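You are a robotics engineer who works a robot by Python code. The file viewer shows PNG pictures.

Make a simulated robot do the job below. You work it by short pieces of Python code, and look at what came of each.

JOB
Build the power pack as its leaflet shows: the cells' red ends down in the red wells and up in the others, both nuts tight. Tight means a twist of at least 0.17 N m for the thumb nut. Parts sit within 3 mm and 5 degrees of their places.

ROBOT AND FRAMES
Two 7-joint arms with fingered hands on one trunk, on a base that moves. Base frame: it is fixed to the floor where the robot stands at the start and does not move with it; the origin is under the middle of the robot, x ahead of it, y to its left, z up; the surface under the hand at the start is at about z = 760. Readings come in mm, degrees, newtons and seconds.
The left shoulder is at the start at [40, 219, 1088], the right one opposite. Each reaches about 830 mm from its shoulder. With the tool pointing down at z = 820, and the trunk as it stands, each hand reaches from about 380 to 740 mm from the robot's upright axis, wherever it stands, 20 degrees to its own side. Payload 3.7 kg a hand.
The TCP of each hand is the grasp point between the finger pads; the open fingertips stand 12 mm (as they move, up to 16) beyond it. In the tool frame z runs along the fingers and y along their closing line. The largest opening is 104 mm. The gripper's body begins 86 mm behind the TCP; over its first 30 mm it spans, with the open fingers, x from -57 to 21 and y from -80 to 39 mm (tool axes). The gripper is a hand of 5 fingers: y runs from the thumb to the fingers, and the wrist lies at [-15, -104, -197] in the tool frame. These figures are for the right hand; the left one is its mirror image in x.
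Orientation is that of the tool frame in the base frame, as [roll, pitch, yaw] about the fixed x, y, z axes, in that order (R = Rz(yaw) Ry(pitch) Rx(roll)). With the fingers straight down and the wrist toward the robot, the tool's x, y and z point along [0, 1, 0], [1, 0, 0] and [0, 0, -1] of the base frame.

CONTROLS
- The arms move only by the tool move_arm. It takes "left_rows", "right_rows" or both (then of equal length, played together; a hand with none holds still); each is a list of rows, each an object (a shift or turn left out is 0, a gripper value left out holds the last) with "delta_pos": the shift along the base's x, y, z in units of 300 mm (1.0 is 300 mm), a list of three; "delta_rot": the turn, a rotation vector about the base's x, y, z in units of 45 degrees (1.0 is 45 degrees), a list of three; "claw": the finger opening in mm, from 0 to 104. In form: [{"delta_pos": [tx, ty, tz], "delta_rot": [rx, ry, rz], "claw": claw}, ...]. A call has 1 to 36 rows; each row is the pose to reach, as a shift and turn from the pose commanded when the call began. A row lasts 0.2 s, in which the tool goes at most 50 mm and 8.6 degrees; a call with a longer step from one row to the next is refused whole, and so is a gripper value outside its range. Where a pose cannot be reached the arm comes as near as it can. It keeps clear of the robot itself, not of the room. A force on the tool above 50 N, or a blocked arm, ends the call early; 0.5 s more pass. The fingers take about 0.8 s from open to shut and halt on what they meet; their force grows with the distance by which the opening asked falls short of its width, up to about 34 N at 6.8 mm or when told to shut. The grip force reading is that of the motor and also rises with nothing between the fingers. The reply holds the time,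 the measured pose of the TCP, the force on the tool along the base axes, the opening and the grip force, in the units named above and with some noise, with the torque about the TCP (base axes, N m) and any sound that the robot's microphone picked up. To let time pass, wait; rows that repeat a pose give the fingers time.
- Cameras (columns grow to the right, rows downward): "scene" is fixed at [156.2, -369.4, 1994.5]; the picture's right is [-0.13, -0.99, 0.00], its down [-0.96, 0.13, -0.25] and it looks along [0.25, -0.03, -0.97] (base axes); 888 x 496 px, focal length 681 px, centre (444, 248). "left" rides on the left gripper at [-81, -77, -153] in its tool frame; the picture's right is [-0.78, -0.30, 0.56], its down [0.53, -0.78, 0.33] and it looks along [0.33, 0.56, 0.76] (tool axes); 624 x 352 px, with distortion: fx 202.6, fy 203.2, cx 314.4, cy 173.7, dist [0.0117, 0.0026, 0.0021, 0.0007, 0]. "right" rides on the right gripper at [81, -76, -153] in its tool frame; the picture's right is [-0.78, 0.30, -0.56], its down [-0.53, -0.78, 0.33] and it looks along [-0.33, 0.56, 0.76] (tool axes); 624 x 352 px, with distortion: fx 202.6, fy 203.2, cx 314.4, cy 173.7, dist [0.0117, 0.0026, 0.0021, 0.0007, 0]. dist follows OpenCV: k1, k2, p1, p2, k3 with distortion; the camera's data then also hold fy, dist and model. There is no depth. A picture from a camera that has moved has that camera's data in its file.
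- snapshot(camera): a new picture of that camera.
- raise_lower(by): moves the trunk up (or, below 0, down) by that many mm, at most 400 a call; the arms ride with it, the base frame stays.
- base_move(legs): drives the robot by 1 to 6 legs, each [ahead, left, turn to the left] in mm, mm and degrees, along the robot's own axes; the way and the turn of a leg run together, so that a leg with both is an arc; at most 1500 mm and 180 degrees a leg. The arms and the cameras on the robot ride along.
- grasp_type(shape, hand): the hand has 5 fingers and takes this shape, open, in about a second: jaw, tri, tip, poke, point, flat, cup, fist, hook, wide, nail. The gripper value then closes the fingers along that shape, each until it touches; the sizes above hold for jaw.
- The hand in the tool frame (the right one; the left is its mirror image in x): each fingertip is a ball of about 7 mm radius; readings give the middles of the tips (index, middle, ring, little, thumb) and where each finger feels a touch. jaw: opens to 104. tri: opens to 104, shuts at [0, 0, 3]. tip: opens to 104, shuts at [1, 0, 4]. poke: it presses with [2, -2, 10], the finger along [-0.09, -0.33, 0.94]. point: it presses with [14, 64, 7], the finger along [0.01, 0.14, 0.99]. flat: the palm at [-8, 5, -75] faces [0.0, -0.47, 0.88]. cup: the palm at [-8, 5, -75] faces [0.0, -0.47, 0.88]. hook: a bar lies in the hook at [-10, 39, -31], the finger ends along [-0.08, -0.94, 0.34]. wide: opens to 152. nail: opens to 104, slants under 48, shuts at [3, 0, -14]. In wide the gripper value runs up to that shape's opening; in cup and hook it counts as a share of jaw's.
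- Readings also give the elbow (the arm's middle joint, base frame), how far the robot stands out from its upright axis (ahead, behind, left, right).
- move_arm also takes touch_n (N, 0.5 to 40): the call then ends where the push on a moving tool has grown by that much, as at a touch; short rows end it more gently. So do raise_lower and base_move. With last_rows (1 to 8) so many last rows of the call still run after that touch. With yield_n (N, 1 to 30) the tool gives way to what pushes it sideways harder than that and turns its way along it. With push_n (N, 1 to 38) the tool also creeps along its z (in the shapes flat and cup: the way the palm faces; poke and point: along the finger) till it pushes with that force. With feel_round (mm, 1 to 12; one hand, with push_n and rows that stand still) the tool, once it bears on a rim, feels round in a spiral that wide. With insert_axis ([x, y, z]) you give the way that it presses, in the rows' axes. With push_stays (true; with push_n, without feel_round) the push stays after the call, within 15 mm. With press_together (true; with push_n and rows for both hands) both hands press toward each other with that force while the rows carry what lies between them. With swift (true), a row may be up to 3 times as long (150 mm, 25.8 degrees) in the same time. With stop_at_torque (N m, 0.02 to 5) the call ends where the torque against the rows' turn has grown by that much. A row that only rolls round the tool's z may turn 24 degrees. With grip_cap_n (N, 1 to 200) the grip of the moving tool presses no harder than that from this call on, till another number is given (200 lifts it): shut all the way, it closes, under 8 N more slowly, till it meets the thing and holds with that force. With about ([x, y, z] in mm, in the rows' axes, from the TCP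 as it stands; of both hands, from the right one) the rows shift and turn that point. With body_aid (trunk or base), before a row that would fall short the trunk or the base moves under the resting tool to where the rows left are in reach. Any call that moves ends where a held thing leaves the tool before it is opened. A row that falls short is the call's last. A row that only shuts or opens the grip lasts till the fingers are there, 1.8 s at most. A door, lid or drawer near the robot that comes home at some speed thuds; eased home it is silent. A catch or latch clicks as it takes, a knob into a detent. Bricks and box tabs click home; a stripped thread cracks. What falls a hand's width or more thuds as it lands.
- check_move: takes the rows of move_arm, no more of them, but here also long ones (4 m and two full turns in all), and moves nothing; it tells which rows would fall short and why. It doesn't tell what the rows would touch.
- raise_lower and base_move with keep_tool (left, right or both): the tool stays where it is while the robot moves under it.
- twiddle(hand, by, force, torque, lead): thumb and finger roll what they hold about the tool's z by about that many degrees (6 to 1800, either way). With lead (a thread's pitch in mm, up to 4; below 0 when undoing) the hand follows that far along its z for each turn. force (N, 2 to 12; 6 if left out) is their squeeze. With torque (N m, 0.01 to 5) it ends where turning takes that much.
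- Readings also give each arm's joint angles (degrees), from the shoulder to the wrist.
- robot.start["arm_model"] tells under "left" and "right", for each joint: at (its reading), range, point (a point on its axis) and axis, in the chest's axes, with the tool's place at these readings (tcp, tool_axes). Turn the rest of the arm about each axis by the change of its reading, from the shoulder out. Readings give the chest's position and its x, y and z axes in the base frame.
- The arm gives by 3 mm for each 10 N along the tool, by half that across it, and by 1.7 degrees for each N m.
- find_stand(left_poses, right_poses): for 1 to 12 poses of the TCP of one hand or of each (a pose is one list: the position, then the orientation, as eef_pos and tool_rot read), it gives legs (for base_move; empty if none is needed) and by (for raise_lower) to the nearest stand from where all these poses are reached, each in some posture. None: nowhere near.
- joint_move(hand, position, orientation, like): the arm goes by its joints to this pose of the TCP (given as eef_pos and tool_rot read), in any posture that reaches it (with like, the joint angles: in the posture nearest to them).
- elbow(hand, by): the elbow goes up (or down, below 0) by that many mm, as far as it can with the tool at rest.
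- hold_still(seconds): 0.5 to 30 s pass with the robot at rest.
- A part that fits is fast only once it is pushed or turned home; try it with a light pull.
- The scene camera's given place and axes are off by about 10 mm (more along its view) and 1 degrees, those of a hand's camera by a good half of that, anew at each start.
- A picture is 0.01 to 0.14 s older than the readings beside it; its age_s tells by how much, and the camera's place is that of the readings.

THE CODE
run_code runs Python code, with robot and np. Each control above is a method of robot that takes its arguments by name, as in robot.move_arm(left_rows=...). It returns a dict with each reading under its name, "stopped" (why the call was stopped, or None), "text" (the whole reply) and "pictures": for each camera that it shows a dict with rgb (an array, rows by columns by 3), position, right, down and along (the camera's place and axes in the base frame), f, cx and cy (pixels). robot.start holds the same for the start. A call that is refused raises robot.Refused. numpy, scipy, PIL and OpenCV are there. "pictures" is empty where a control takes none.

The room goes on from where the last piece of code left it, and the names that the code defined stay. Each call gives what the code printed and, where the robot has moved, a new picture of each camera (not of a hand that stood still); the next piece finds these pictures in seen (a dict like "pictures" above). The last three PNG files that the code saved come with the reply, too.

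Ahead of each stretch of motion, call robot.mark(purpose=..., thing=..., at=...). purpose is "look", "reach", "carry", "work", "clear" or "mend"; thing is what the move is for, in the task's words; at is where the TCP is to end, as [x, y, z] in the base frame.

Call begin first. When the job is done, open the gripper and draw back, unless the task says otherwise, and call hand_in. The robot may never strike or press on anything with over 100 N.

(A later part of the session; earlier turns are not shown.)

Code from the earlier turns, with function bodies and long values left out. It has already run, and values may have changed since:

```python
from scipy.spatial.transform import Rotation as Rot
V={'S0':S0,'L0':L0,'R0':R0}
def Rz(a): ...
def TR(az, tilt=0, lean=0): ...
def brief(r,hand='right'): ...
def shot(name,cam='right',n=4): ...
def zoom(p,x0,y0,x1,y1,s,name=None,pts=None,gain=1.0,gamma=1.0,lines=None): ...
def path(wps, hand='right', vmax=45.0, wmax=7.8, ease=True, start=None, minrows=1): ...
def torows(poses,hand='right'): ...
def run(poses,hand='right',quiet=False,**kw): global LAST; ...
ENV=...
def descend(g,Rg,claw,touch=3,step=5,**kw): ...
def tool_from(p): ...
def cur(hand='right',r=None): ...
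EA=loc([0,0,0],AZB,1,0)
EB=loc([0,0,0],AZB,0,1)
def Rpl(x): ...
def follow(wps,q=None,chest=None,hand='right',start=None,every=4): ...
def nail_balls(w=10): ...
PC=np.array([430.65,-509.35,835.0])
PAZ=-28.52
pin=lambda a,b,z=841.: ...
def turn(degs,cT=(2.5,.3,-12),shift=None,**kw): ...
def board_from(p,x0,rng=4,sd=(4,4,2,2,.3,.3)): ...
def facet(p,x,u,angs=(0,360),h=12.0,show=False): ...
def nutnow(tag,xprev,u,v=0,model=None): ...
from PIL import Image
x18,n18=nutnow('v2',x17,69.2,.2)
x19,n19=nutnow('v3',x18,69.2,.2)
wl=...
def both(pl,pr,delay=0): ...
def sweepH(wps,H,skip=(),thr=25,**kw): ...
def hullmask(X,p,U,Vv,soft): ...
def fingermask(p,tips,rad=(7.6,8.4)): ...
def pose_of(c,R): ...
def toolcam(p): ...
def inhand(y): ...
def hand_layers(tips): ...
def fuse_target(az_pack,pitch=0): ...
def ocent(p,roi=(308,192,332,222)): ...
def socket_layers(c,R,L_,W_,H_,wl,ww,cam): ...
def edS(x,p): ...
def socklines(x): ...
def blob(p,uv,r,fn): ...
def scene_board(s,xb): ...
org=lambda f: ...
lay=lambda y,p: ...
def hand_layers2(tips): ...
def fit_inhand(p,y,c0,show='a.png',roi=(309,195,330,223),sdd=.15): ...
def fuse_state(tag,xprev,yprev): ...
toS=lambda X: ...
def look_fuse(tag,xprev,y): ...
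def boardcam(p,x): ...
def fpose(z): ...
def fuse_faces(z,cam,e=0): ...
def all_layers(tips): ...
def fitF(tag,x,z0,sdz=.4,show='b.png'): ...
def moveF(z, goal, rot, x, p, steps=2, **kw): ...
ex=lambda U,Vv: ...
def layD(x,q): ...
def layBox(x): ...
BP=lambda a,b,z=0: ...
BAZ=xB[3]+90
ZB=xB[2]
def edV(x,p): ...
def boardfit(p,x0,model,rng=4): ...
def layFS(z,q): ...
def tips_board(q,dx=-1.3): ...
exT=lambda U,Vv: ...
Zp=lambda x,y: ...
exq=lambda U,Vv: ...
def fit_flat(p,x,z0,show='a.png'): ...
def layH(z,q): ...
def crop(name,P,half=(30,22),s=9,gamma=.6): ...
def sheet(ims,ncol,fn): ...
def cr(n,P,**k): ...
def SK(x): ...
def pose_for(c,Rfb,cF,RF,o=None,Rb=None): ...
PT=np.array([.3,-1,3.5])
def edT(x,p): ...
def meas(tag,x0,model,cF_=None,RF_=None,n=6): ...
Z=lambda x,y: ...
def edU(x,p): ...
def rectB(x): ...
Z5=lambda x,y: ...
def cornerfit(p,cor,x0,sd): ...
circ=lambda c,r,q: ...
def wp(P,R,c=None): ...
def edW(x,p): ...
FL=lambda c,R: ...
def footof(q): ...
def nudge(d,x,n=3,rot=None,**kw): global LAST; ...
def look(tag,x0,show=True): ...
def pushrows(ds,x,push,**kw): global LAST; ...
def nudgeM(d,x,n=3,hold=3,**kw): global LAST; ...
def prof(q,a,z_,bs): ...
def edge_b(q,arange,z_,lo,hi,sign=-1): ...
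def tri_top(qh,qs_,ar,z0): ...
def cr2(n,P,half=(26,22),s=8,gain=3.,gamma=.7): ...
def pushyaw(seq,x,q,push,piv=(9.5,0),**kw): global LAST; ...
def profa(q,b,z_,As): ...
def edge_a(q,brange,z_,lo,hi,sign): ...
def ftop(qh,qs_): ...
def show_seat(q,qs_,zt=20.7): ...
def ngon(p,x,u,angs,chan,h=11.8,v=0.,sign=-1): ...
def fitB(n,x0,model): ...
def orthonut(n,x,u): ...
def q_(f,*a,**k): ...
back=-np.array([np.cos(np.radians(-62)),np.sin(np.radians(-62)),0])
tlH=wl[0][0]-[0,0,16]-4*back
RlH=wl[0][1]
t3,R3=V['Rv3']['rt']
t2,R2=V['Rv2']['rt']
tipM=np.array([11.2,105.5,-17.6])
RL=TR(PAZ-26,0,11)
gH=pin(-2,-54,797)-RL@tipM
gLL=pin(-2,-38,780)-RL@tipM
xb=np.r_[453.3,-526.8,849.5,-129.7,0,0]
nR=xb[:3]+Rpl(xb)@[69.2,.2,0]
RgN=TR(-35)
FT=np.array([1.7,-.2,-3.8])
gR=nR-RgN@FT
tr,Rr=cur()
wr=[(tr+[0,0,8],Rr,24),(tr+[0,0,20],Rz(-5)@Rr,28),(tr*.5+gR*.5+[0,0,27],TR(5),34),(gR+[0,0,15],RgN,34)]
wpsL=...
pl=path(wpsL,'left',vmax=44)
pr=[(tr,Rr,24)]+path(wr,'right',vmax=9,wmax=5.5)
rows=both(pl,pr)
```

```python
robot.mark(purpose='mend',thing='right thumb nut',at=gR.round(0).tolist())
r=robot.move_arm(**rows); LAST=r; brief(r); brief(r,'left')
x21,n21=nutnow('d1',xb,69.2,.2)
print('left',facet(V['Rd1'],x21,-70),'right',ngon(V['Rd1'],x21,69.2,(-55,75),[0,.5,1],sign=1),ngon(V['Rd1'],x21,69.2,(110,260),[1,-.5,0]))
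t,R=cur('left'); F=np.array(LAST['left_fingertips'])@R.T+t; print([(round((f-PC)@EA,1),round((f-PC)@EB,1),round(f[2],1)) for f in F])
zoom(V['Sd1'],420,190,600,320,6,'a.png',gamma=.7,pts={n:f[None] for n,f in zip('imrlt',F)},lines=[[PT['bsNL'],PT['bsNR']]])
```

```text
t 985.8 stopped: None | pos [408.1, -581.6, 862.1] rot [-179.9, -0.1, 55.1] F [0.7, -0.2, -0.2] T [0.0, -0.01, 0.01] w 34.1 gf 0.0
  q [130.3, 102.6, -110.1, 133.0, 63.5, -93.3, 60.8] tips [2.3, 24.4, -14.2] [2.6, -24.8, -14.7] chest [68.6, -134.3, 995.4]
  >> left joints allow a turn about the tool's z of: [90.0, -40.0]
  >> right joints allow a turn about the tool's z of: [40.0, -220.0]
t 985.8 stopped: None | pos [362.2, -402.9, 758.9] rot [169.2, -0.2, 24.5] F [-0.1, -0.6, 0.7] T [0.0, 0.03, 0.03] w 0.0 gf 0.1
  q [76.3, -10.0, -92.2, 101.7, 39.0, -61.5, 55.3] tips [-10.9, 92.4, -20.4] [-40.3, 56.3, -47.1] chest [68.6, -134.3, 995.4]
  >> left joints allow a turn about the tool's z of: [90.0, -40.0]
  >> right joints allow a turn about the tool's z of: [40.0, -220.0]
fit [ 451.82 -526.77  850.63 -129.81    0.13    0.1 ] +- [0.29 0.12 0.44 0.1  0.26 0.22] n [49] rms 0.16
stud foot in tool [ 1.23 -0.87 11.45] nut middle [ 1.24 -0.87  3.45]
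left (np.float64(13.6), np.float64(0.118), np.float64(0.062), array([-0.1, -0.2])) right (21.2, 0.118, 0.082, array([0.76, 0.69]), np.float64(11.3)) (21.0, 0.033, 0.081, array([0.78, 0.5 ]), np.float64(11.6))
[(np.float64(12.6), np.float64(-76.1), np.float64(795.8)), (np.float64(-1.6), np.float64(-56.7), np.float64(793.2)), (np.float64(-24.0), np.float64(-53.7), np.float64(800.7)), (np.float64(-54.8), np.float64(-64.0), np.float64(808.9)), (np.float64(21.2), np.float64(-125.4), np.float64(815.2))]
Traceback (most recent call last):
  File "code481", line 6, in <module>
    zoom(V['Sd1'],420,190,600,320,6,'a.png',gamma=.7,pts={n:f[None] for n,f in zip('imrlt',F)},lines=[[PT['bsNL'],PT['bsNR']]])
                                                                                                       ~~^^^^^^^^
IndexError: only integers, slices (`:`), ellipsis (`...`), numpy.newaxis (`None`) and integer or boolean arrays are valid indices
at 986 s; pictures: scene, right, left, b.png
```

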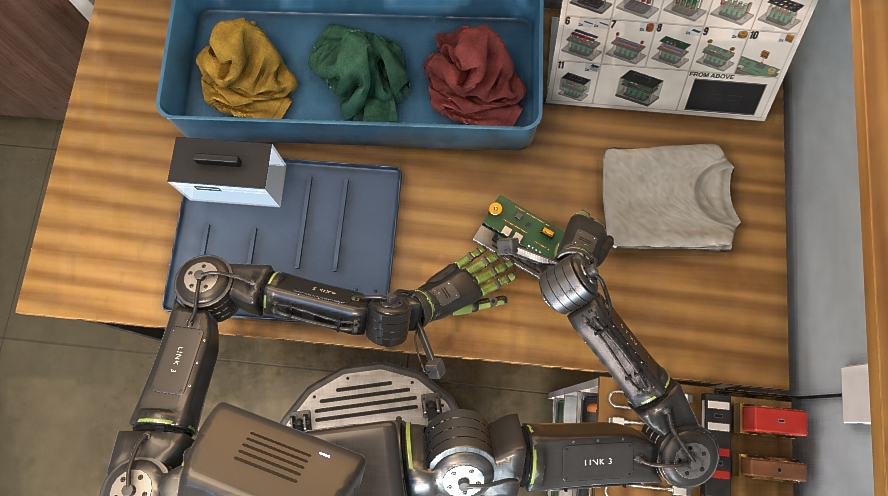

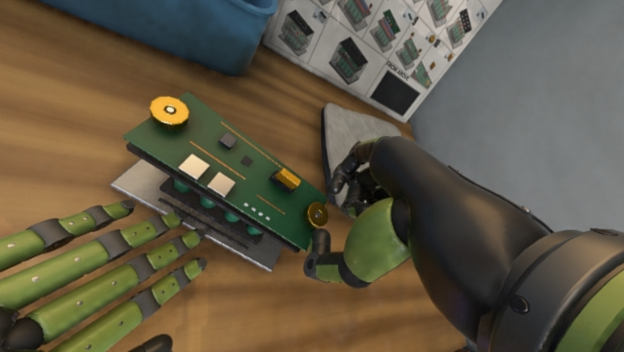

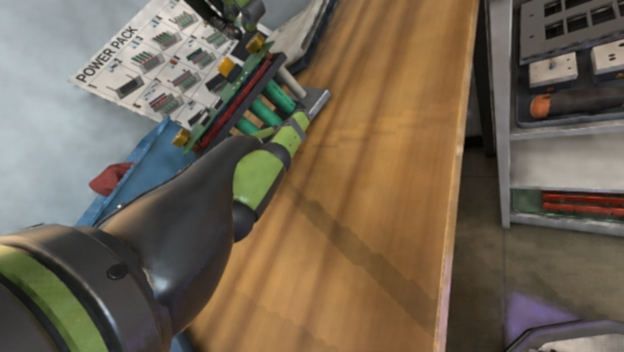

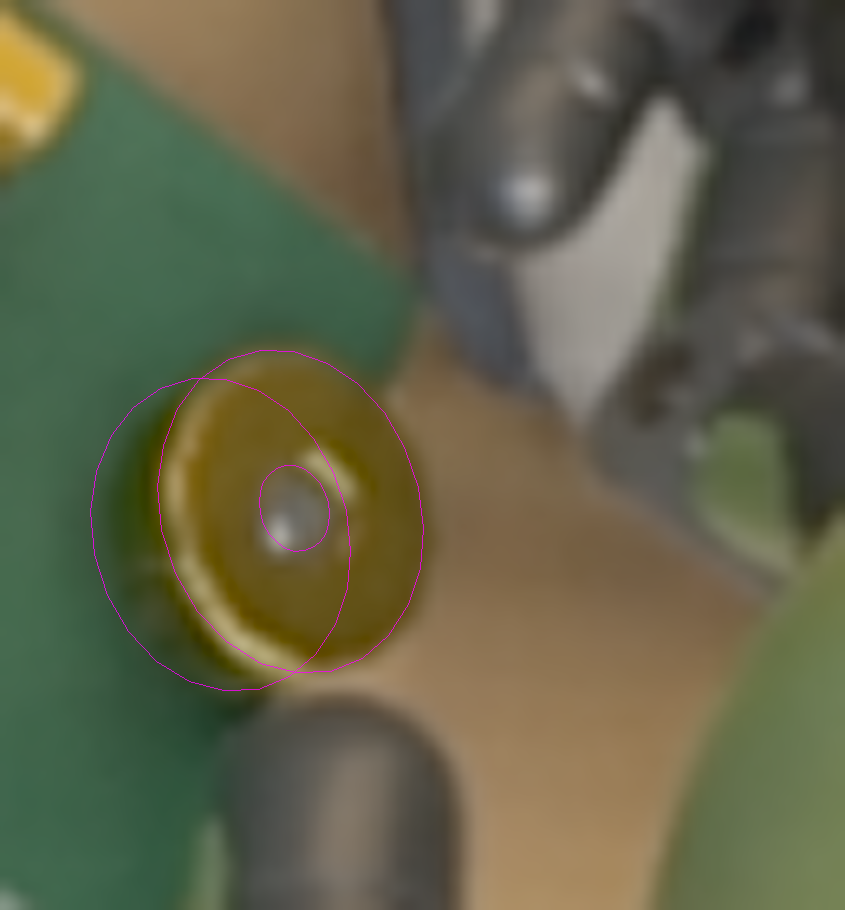

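```python
t,R=cur('left'); F=np.array(LAST['left_fingertips'])@R.T+t
bnow=((F[1]-PC)@EB+(F[2]-PC)@EB)/2+1.5; s=(-38-bnow)*EB; dz=F[1][2]-780; print(s,dz)
robot.mark(purpose='work',thing='base of the power pack (hold it down)',at=[366,-412,728])
r=run([(t+s*.5-[0,0,1],R,None),(t+s*.95-[0,0,4],R,None),(t+s-[0,0,dz*.7],R,None),(t+s-[0,0,dz-1],R,None),(t+s-[0,0,dz+2],R,None),(t+s-[0,0,dz+5],R,None)],hand='left',touch_n=3)
t,R=cur('left'); F=np.array(LAST['left_fingertips'])@R.T+t; print([(round((f-PC)@EA,1),round((f-PC)@EB,1),round(f[2],1)) for f in F],LAST.get('left_touch'))
p=shot('Rd2','right',3); zoom(p,90,150,290,300,6,'a.png',gamma=.7); zoom(V['Rv1'],90,150,290,300,6,'b.png',gamma=.7)
```

```text
[ 12.09 -10.     0.  ] 13.199914693085816
t 988.1 stopped: stopped in row 6 (left hand): the force on the tool changed by as much as was asked; the commanded pose now lies on the row's line, as far along as the tool got | pos [375.6, -413.4, 742.4] rot [168.7, 0.0, 24.4] F [-0.3, 1.0, 0.8] T [-0.01, -0.02, -0.01] w 0.0 gf 0.1
  q [71.8, -10.5, -91.2, 97.7, 36.9, -60.1, 50.8] tips [-10.9, 92.4, -20.4] [-40.3, 56.3, -47.1] chest [70.6, -133.9, 994.9]
  >> left joints allow a turn about the tool's z of: [80.0, -40.0]
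  >> stopped in row 6 (left hand): the force on the tool changed by as much as was asked; the commanded pose now lies on the row's line, as far along as the tool got
[(np.float64(11.5), np.float64(-59.8), np.float64(780.9)), (np.float64(-2.2), np.float64(-38.2), np.float64(784.8)), (np.float64(-25.2), np.float64(-37.5), np.float64(785.8)), (np.float64(-56.0), np.float64(-47.8), np.float64(793.8)), (np.float64(20.0), np.float64(-109.2), np.float64(800.1))] None
at 988 s; pictures: scene, left, a.png, b.png
```

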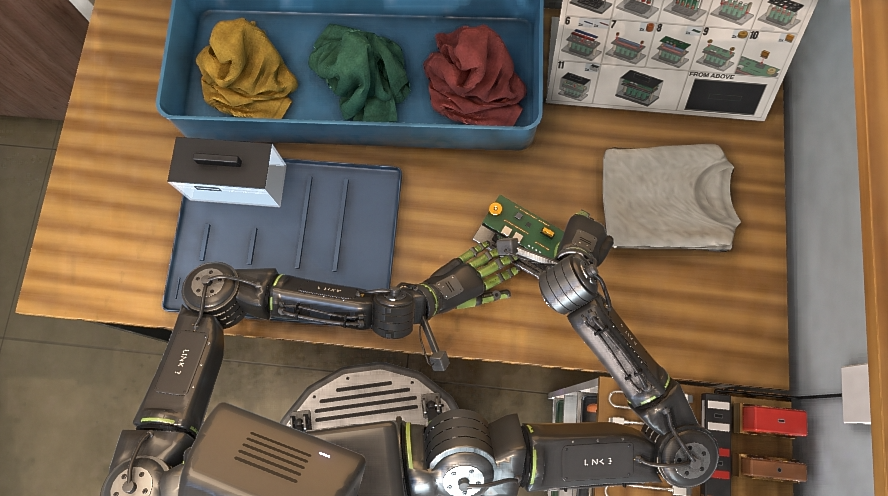

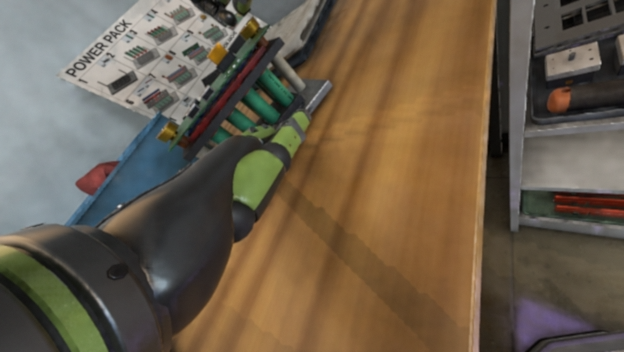

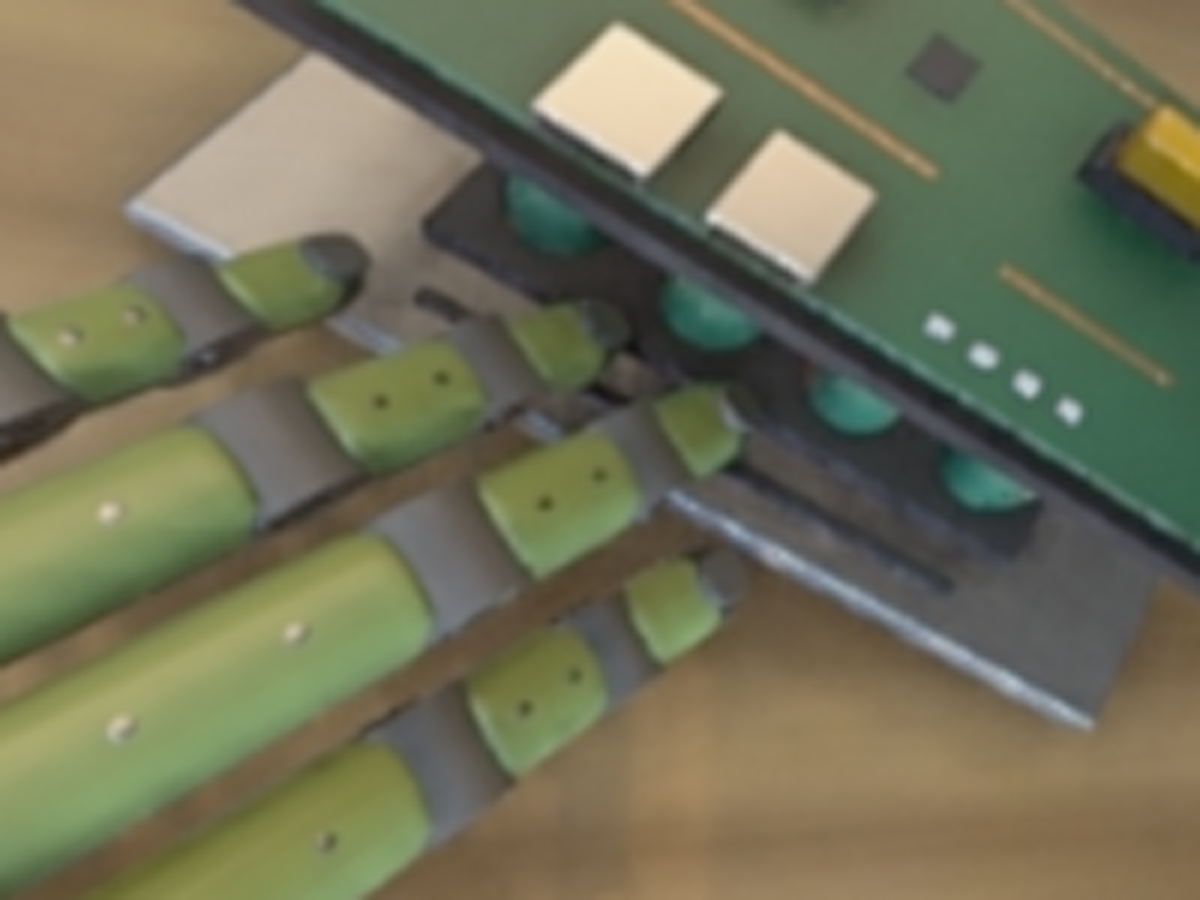

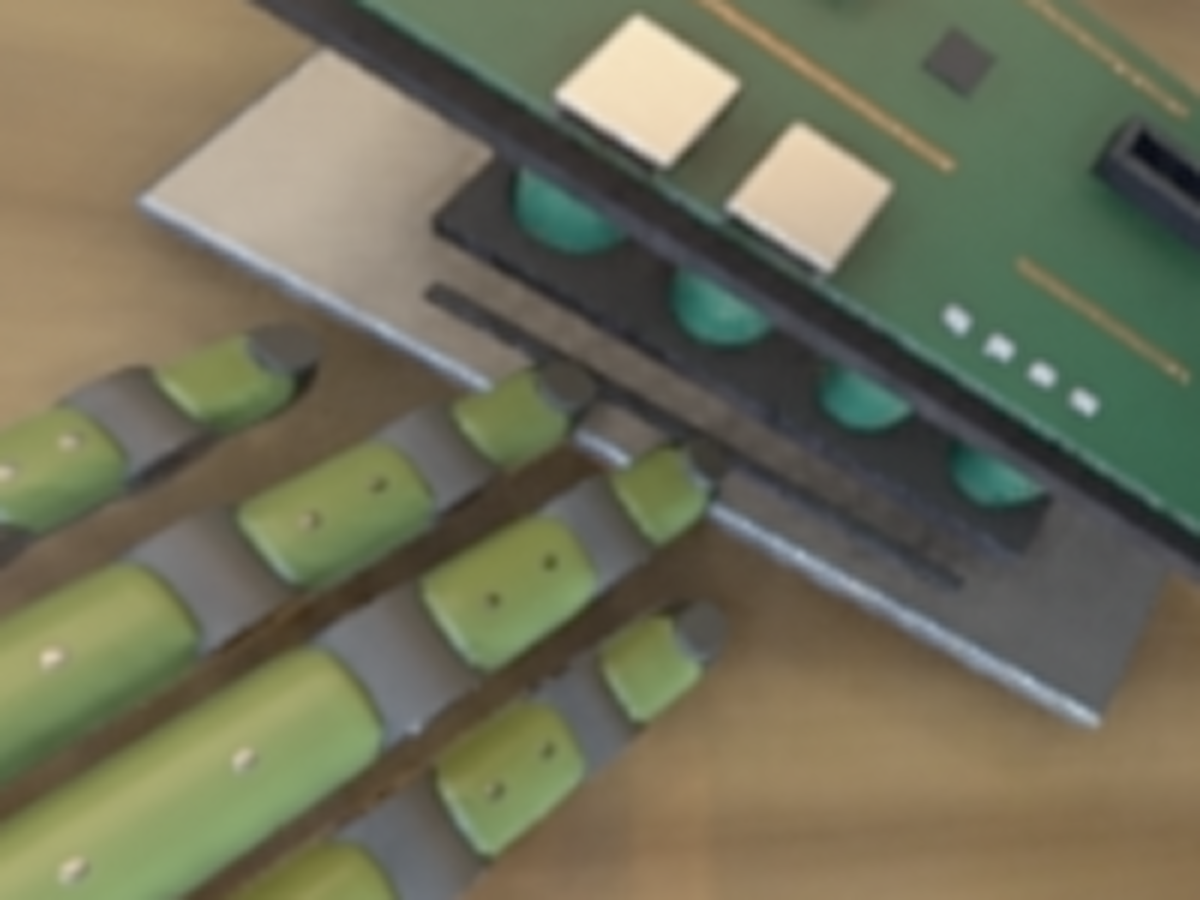

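```python
dh=np.array([np.cos(np.radians(PAZ-26)),np.sin(np.radians(PAZ-26)),0]); sh=-1.5*EB-3*dh
r=robot.move_arm(left_rows=[{'delta_pos':(sh*min(1,k/5)/300).tolist()} for k in range(1,10)],push_n=15,push_stays=True,insert_axis=[0,0,-1]); LAST=r; brief(r,'left')
x22,n22=nutnow('d3',x21,69.2,.2)
t,R=cur(); ft=(x22[:3]+Rpl(x22)@[69.2,.2,0]-t)@R; g=t+R@(ft-FT)
robot.mark(purpose='reach',thing='right thumb nut',at=g.round(0).tolist())
r=descend(g+[0,0,.5],R,32,touch=2.5,step=4)
x23,n23=nutnow('d4',x22,69.2,.2); print(LAST['left_force'],'target',FT)
print('left',facet(V['Rd4'],x23,-70),'right',ngon(V['Rd4'],x23,69.2,(-55,75),[0,.5,1],sign=1))
zoom(V['Rd4'],60,130,260,290,6,'a.png',gamma=.7)
```

```text
t 990.4 stopped: None | pos [374.6, -412.7, 732.3] rot [165.8, -0.5, 24.3] F [1.5, 0.7, 15.7] T [-1.24, -0.73, 0.09] w 0.0 gf 0.0
  q [69.2, -9.3, -92.6, 98.8, 31.2, -58.1, 52.3] tips [-10.9, 92.4, -20.4] [-40.3, 56.3, -47.1] chest [68.5, -133.7, 995.6]
  >> left_mean force: [0.38, 0.42, 12.74]
  >> left_still pressing with: 15
  >> left_touch: [-, [12.0, 106.2, -17.7], [35.0, 102.2, -22.8], -, -]
  >> right_mean force: [0.11, -0.16, 0.12]
  >> left joints allow a turn about the tool's z of: [80.0, -40.0]
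fit [ 451.97 -527.2   850.64 -129.63    0.18    0.15] +- [0.3  0.12 0.45 0.1  0.26 0.22] n [49] rms 0.15
stud foot in tool [ 0.98  0.03 11.83] nut middle [0.99 0.03 3.83]
t 991.7 stopped: None | pos [408.7, -582.8, 847.1] rot [-179.9, -0.1, 55.1] F [0.7, -0.1, 0.3] T [0.01, 0.0, 0.02] w 32.5 gf 0.1
  q [128.5, 103.4, -111.5, 133.3, 61.4, -90.9, 61.4] tips [1.7, 22.5, -13.5] [2.2, -22.7, -14.0] chest [68.6, -133.8, 995.6]
  >> left_still pressing with: 15
  >> left_touch: [-, [11.8, 112.6, -21.6], [34.8, 104.3, -23.6], -, -]
  >> right joints allow a turn about the tool's z of: [110.0, -220.0]
fit [ 451.96 -526.14  847.97 -129.8     0.08    0.18] +- [0.3  0.13 0.42 0.1  0.26 0.22] n [49] rms 0.24
stud foot in tool [ 1.18 -1.76 -3.05] nut middle [  1.2   -1.76 -11.05]
[1.2, -2.3, 16.7] target [ 1.7 -0.2 -3.8]
left (np.float64(14.1), np.float64(0.14), np.float64(0.057), array([-0.3, -0.1])) right (24.2, 0.089, 0.091, array([0.46, 0.97]), np.float64(11.36))
at 992 s; pictures: scene, right, left, b.png, a.png
```

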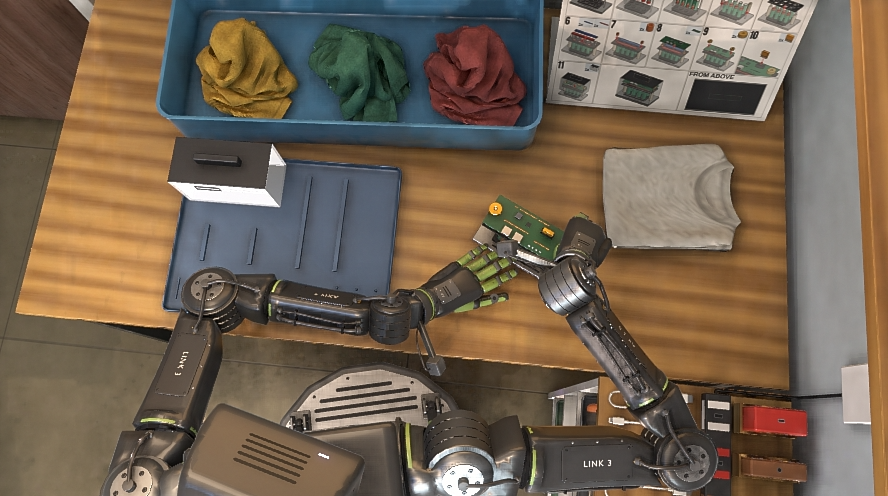

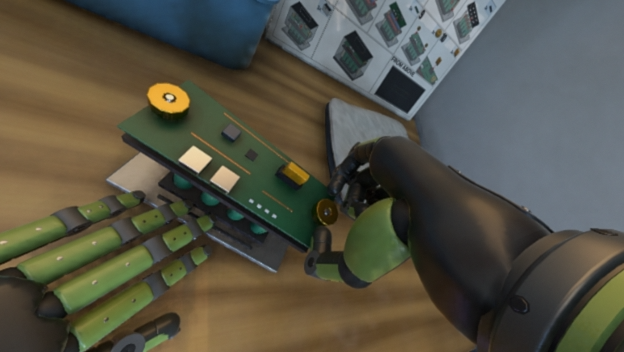

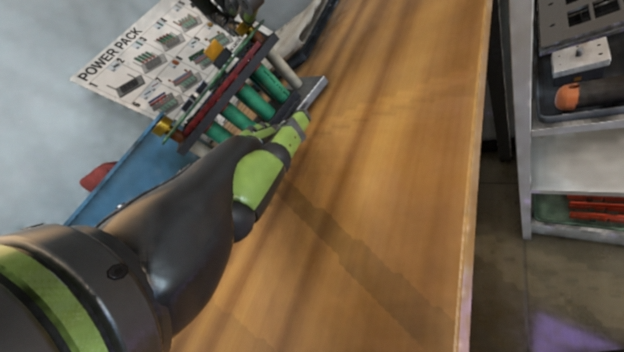

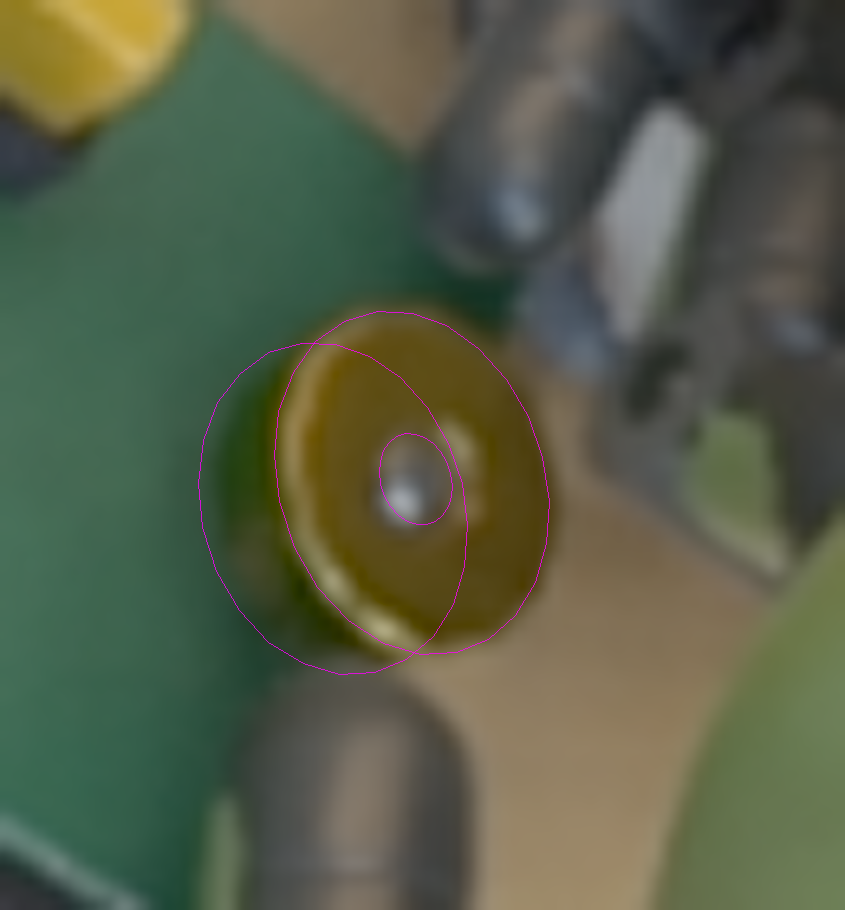

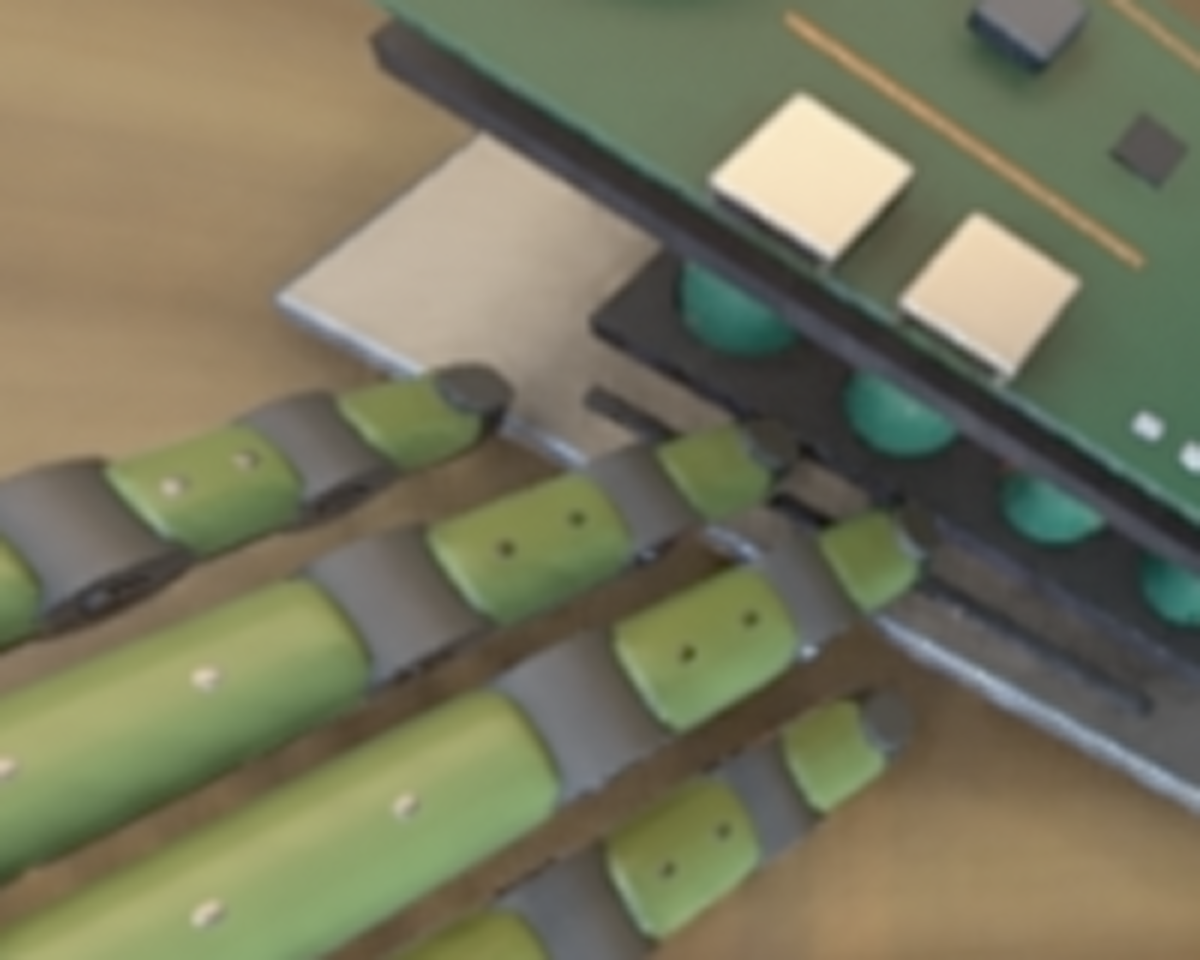

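```python
t,R=cur(); ft=(x23[:3]+Rpl(x23)@[69.2,.2,0]-t)@R; d=R@((ft-FT)*.85)
r=robot.move_arm(right_rows=[{'delta_pos':(d/300).tolist()}]*2); LAST=r; brief(r)
x24,n24=nutnow('d5',x23,69.2,.2)
print('left',facet(V['Rd5'],x24,-70),'right',ngon(V['Rd5'],x24,69.2,(-55,75),[0,.5,1],sign=1),ngon(V['Rd5'],x24,69.2,(110,260),[1,-.5,0]))
sheet([zoom(V[k],300,180,355,245,11,gamma=.6) for k in ('Rv3','Rd5')],2,'a.png')
```

```text
t 993.4 stopped: None | pos [406.1, -582.2, 845.9] rot [-179.9, 0.0, 55.1] F [-0.3, 0.3, 0.8] T [0.02, 0.03, 0.0] w 32.5 gf 0.0
  q [128.2, 103.9, -111.6, 133.5, 61.1, -90.6, 61.2] tips [1.7, 22.5, -13.5] [2.2, -22.7, -14.0] chest [68.0, -133.3, 995.5]
  >> left_still pressing with: 15
  >> left_touch: [-, [10.1, 106.3, -13.6], [35.1, 97.7, -17.9], -, -]
  >> right joints allow a turn about the tool's z of: [110.0, -220.0]
fit [ 452.42 -526.66  848.76 -129.65    0.03    0.24] +- [0.31 0.13 0.42 0.11 0.25 0.21] n [48] rms 0.22
stud foot in tool [ 2.36 -0.21 -4.48] nut middle [  2.37  -0.22 -12.48]
left (np.float64(14.4), np.float64(0.143), np.float64(0.063), array([-0.4, -0. ])) right (17.3, 0.133, 0.115, array([0.54, 1.35]), np.float64(11.63)) (21.1, 0.06, 0.078, array([0.7 , 0.72]), np.float64(11.57))
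at 993 s; pictures: scene, b.png, a.png
```

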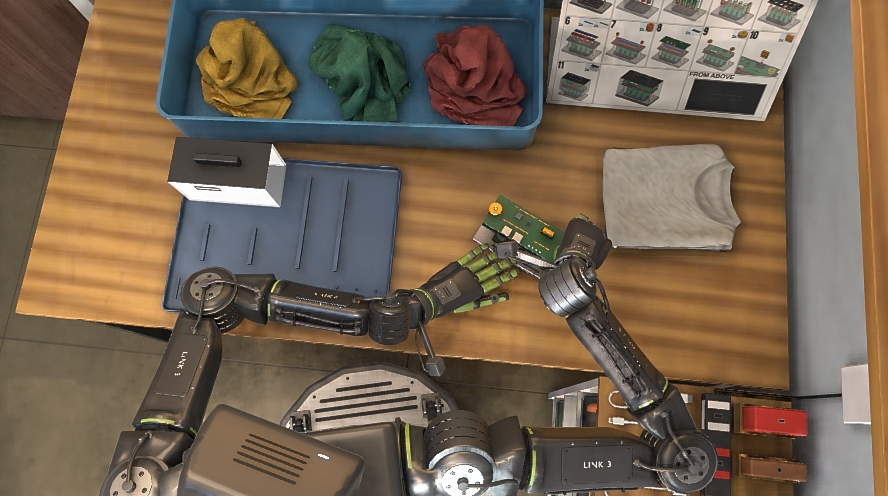

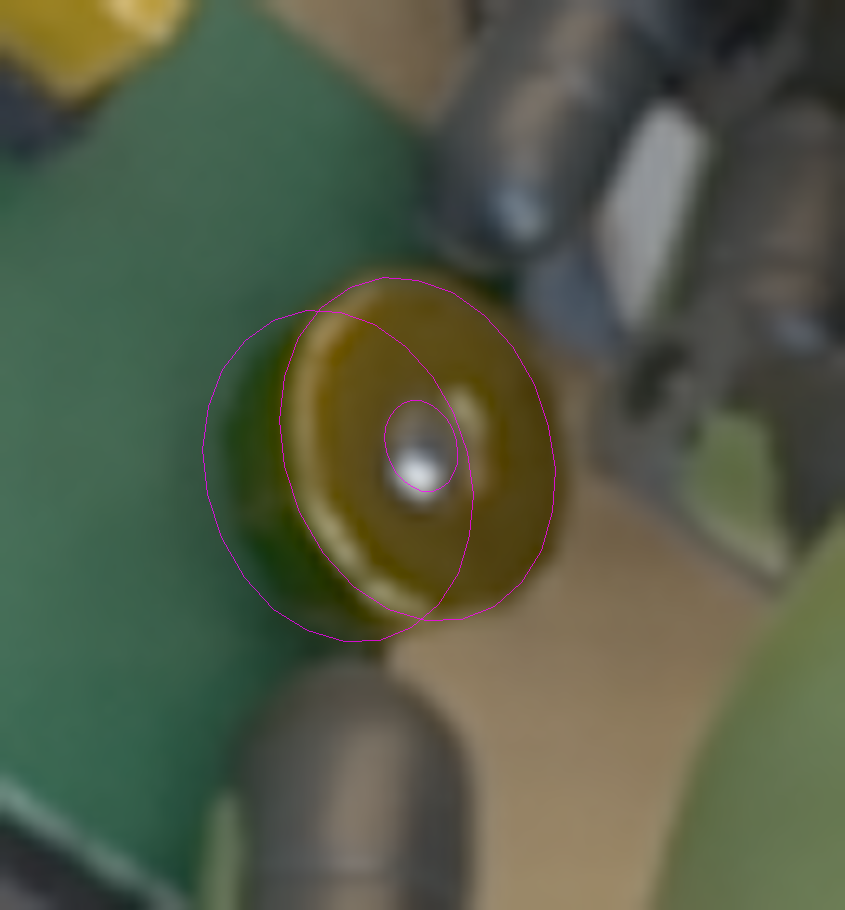

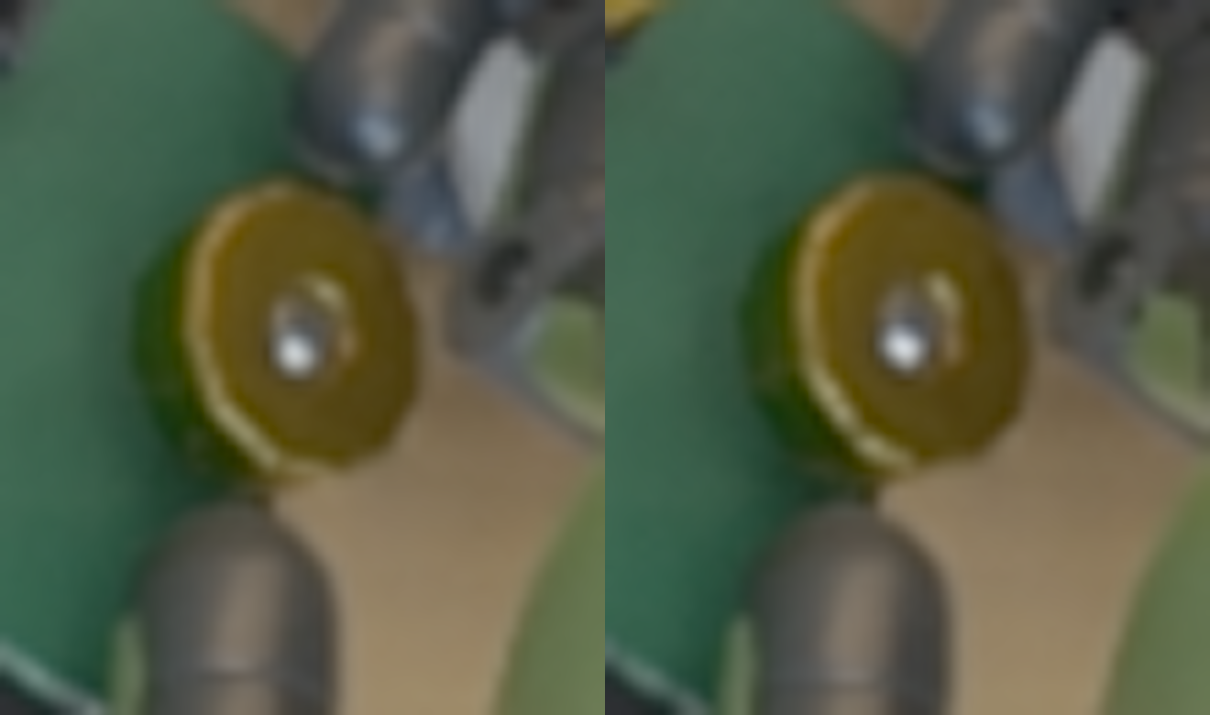

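```python
robot.mark(purpose='work',thing='right thumb nut',at=cur()[0].round(0).tolist())
r=robot.move_arm(right_rows=[{'claw':0}],grip_cap_n=25); LAST=r; brief(r)
def nutpic(tag,xp):
    p=shot('R'+tag,'right',3); p['pk']='R'; p['re']=False; p['rt']=tool_from(p); x=q_(board_from,p,xp)
    print(tag,'board',x[[0,1,3]].round(1),'left',facet(p,x,-70)[:2],'right',ngon(p,x,69.2,(-50,50),[0,.5,1],sign=1),ngon(p,x,69.2,(130,240),[1,-.5,0])); return x
if r['right_grasp_force']>18 and r['right_width']>9:
    x25=nutpic('d6',x24)
    r=turn(list(1.5*np.arange(1,10)),cT=(2.2,-.5,-14),stop_at_torque=.14)
    x26=nutpic('d7',x25)
    sheet([zoom(V[k],300,180,355,245,11,gamma=.6) for k in ('Rd6','Rd7')],2,'a.png')
```

```text
t 995.1 stopped: None | pos [406.7, -582.8, 845.7] rot [180.0, 0.0, 55.1] F [-0.3, 0.3, 1.6] T [-0.02, 0.0, -0.03] w 15.5 gf 24.8
  q [128.2, 103.9, -111.5, 133.3, 61.2, -90.6, 61.1] tips [3.2, 15.6, -12.9] [2.6, -17.2, -15.3] chest [67.7, -133.3, 995.5]
  >> left_mean force: [-4.53, 5.31, 12.71]
  >> left_still pressing with: 15
  >> left_touch: [-, [10.9, 108.1, -18.2], [35.4, 100.5, -20.5], -, -]
  >> right_mean force: [0.24, -0.37, 0.43]
  >> right_touch: [[1.5, 10.5, -9.1], -, -, -, [1.6, -11.3, -10.1]]
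  >> right joints allow a turn about the tool's z of: [110.0, -220.0]
d6 board [ 452.6 -527.4 -129.7] left (np.float64(14.1), np.float64(0.138)) right (19.6, 0.059, 0.062, array([0.62, 0.82]), np.float64(11.35)) (22.9, 0.107, 0.055, array([0.47, 0.57]), np.float64(11.47))
t 997.8 stopped: stopped in row 7 (right hand): the torque grew by the amount asked; the commanded pose is now the measured one | pos [407.1, -582.3, 845.9] rot [179.6, -0.3, 47.2] F [3.1, 0.3, 0.5] T [-0.02, 0.01, 0.15] w 15.2 gf 24.7
  q [126.9, 101.1, -111.7, 134.1, 59.1, -94.6, 71.3] tips [3.2, 15.6, -12.9] [0.6, -16.0, -15.7] chest [68.0, -133.0, 995.4]
  >> left_still pressing with: 15
  >> left_touch: [-, [10.7, 109.9, -18.6], [33.8, 101.5, -22.5], -, -]
  >> right_touch: [[0.1, 9.5, -8.4], -, -, -, [-1.7, -10.1, -10.5]]
  >> right joints allow a turn about the tool's z of: [40.0, -230.0]
  >> stopped in row 7 (right hand): the torque grew by the amount asked; the commanded pose is now the measured one
d7 board [ 452.7 -526.6 -129.7] left (np.float64(13.8), np.float64(0.139)) right (20.3, 0.165, 0.073, array([0.72, 0.9 ]), np.float64(11.37)) (18.3, 0.14, 0.057, array([0.48, 0.47]), np.float64(11.47))
at 998 s; pictures: scene, right, left, a.png
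```

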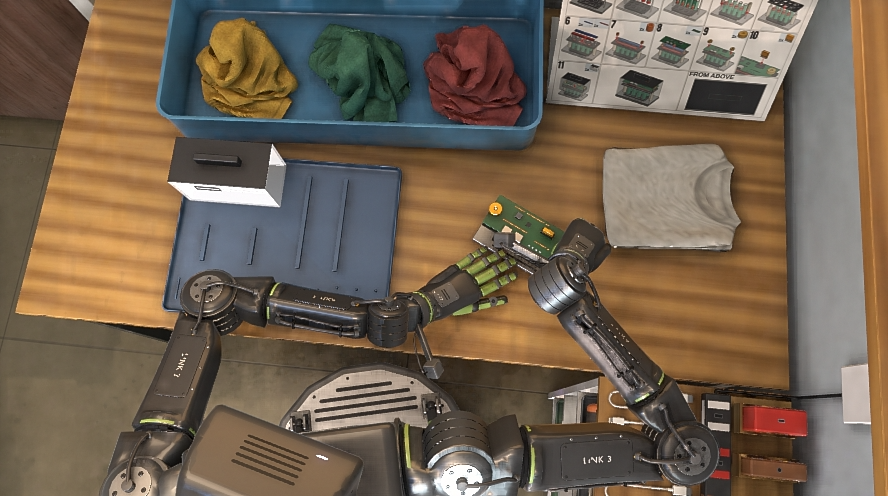

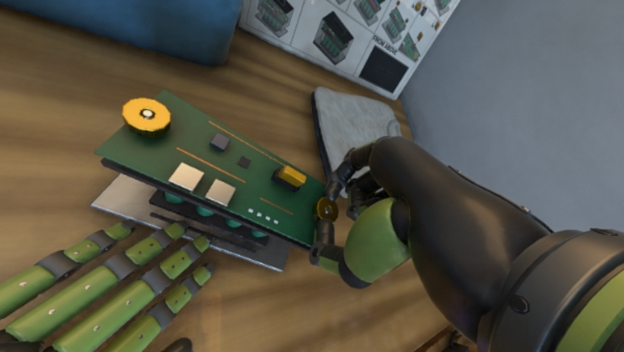

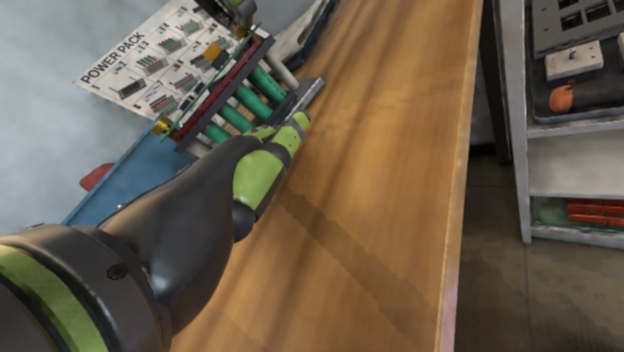

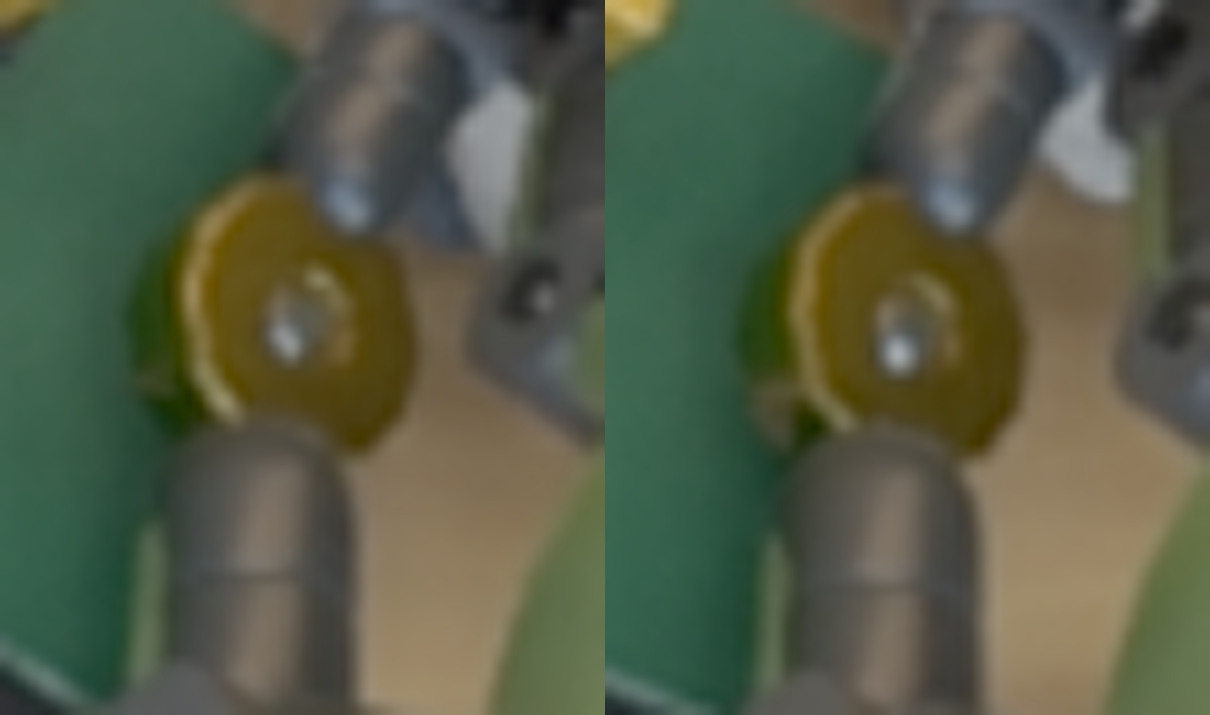

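```python
r=turn(list(1.5*np.arange(1,10)),cT=(2.2,-.5,-14),stop_at_torque=.14)
x27=nutpic('d8',x26)
sheet([zoom(V[k],300,180,355,245,11,gamma=.6) for k in ('Rd7','Rd8')],2,'a.png')
```

```text
t 999.7 stopped: stopped in row 6 (right hand): the torque grew by the amount asked; the commanded pose is now the measured one | pos [406.6, -582.3, 846.1] rot [179.4, -0.5, 39.7] F [0.7, -2.7, 0.9] T [0.01, -0.04, 0.23] w 14.8 gf 24.9
  q [125.7, 98.1, -111.8, 134.4, 58.1, -98.7, 80.6] tips [3.9, 15.2, -12.8] [0.6, -16.0, -15.7] chest [67.8, -133.7, 995.4]
  >> left_still pressing with: 15
  >> left_touch: [-, [11.3, 109.1, -17.1], [34.1, 99.4, -19.8], -, -]
  >> right_touch: [[1.3, 11.1, -7.8], -, -, -, [2.9, -10.5, -11.3]]
  >> right joints allow a turn about the tool's z of: [30.0, -240.0]
  >> stopped in row 6 (right hand): the torque grew by the amount asked; the commanded pose is now the measured one
d8 board [ 452.5 -526.7 -129.6] left (np.float64(13.7), np.float64(0.159)) right (20.3, 0.141, 0.056, array([1.37, 0.48]), np.float64(11.36)) (19.6, 0.102, 0.053, array([1.06, 0.21]), np.float64(11.51))
at 1000 s; pictures: scene, right, a.png
```

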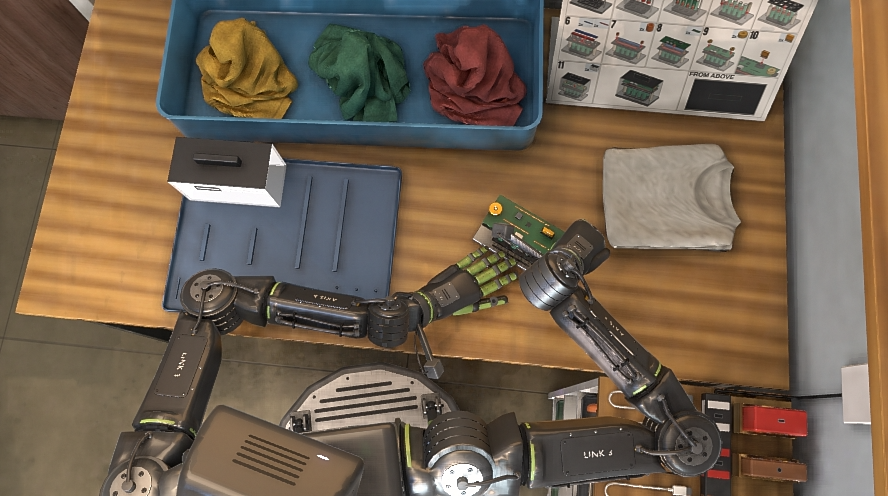

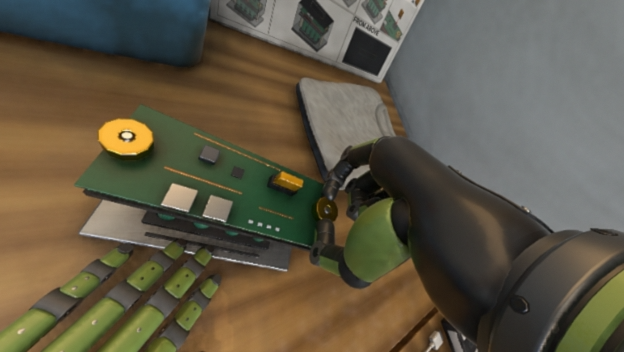

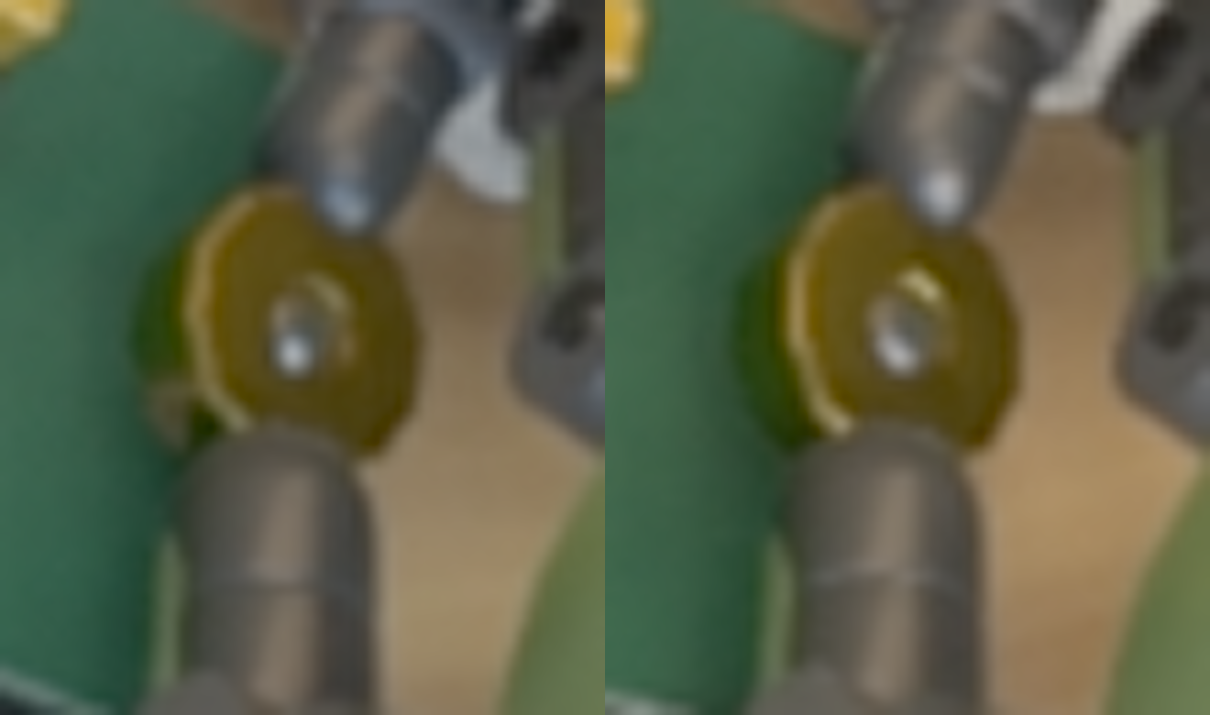

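```python
def meanT(n=12):
    T=[];F=[]
    for k in range(n):
        s=robot.snapshot(camera='right')
        if 'right_ft_torque' not in s: return None
        T.append(s['right_ft_torque']);F.append(s['right_force'])
    return np.mean(T,0).round(3),np.std(T,0).round(3),np.mean(F,0).round(1)
m=meanT(); print(m)
T0=m[0][2] if m else .24
r=turn(list(1.2*np.arange(1,9)),cT=(2.2,-.5,-14),stop_at_torque=float(np.clip(.32-T0,.04,.1)))
print(meanT()); x28=nutpic('d9',x27)
sheet([zoom(V[k],300,180,355,245,11,gamma=.6) for k in ('Rd8','Rd9')],2,'a.png')
```

```text
None
t 1000.6 stopped: stopped in row 2 (right hand): the torque grew by the amount asked; the commanded pose is now the measured one | pos [406.4, -582.5, 846.1] rot [179.4, -0.5, 40.0] F [-1.7, -2.1, -0.3] T [0.01, -0.05, 0.18] w 14.7 gf 24.9
  q [125.5, 98.2, -111.6, 134.3, 58.2, -98.5, 80.3] tips [3.9, 15.2, -12.8] [2.5, -15.8, -15.2] chest [67.3, -133.8, 995.5]
  >> left_still pressing with: 15
  >> left_touch: [-, [12.5, 107.7, -16.0], [33.2, 97.1, -19.2], -, -]
  >> right_touch: [[1.2, 10.5, -7.8], -, -, -, [-0.3, -10.9, -11.1]]
  >> right joints allow a turn about the tool's z of: [90.0, -240.0]
  >> stopped in row 2 (right hand): the torque grew by the amount asked; the commanded pose is now the measured one
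None
d9 board [ 452.9 -526.4 -129.8] left (np.float64(13.7), np.float64(0.156)) right (15.9, 0.127, 0.082, array([0.85, 0.85]), np.float64(11.35)) (15.3, 0.116, 0.101, array([0.63, 0.59]), np.float64(11.5))
at 1001 s; pictures: scene, a.png
```

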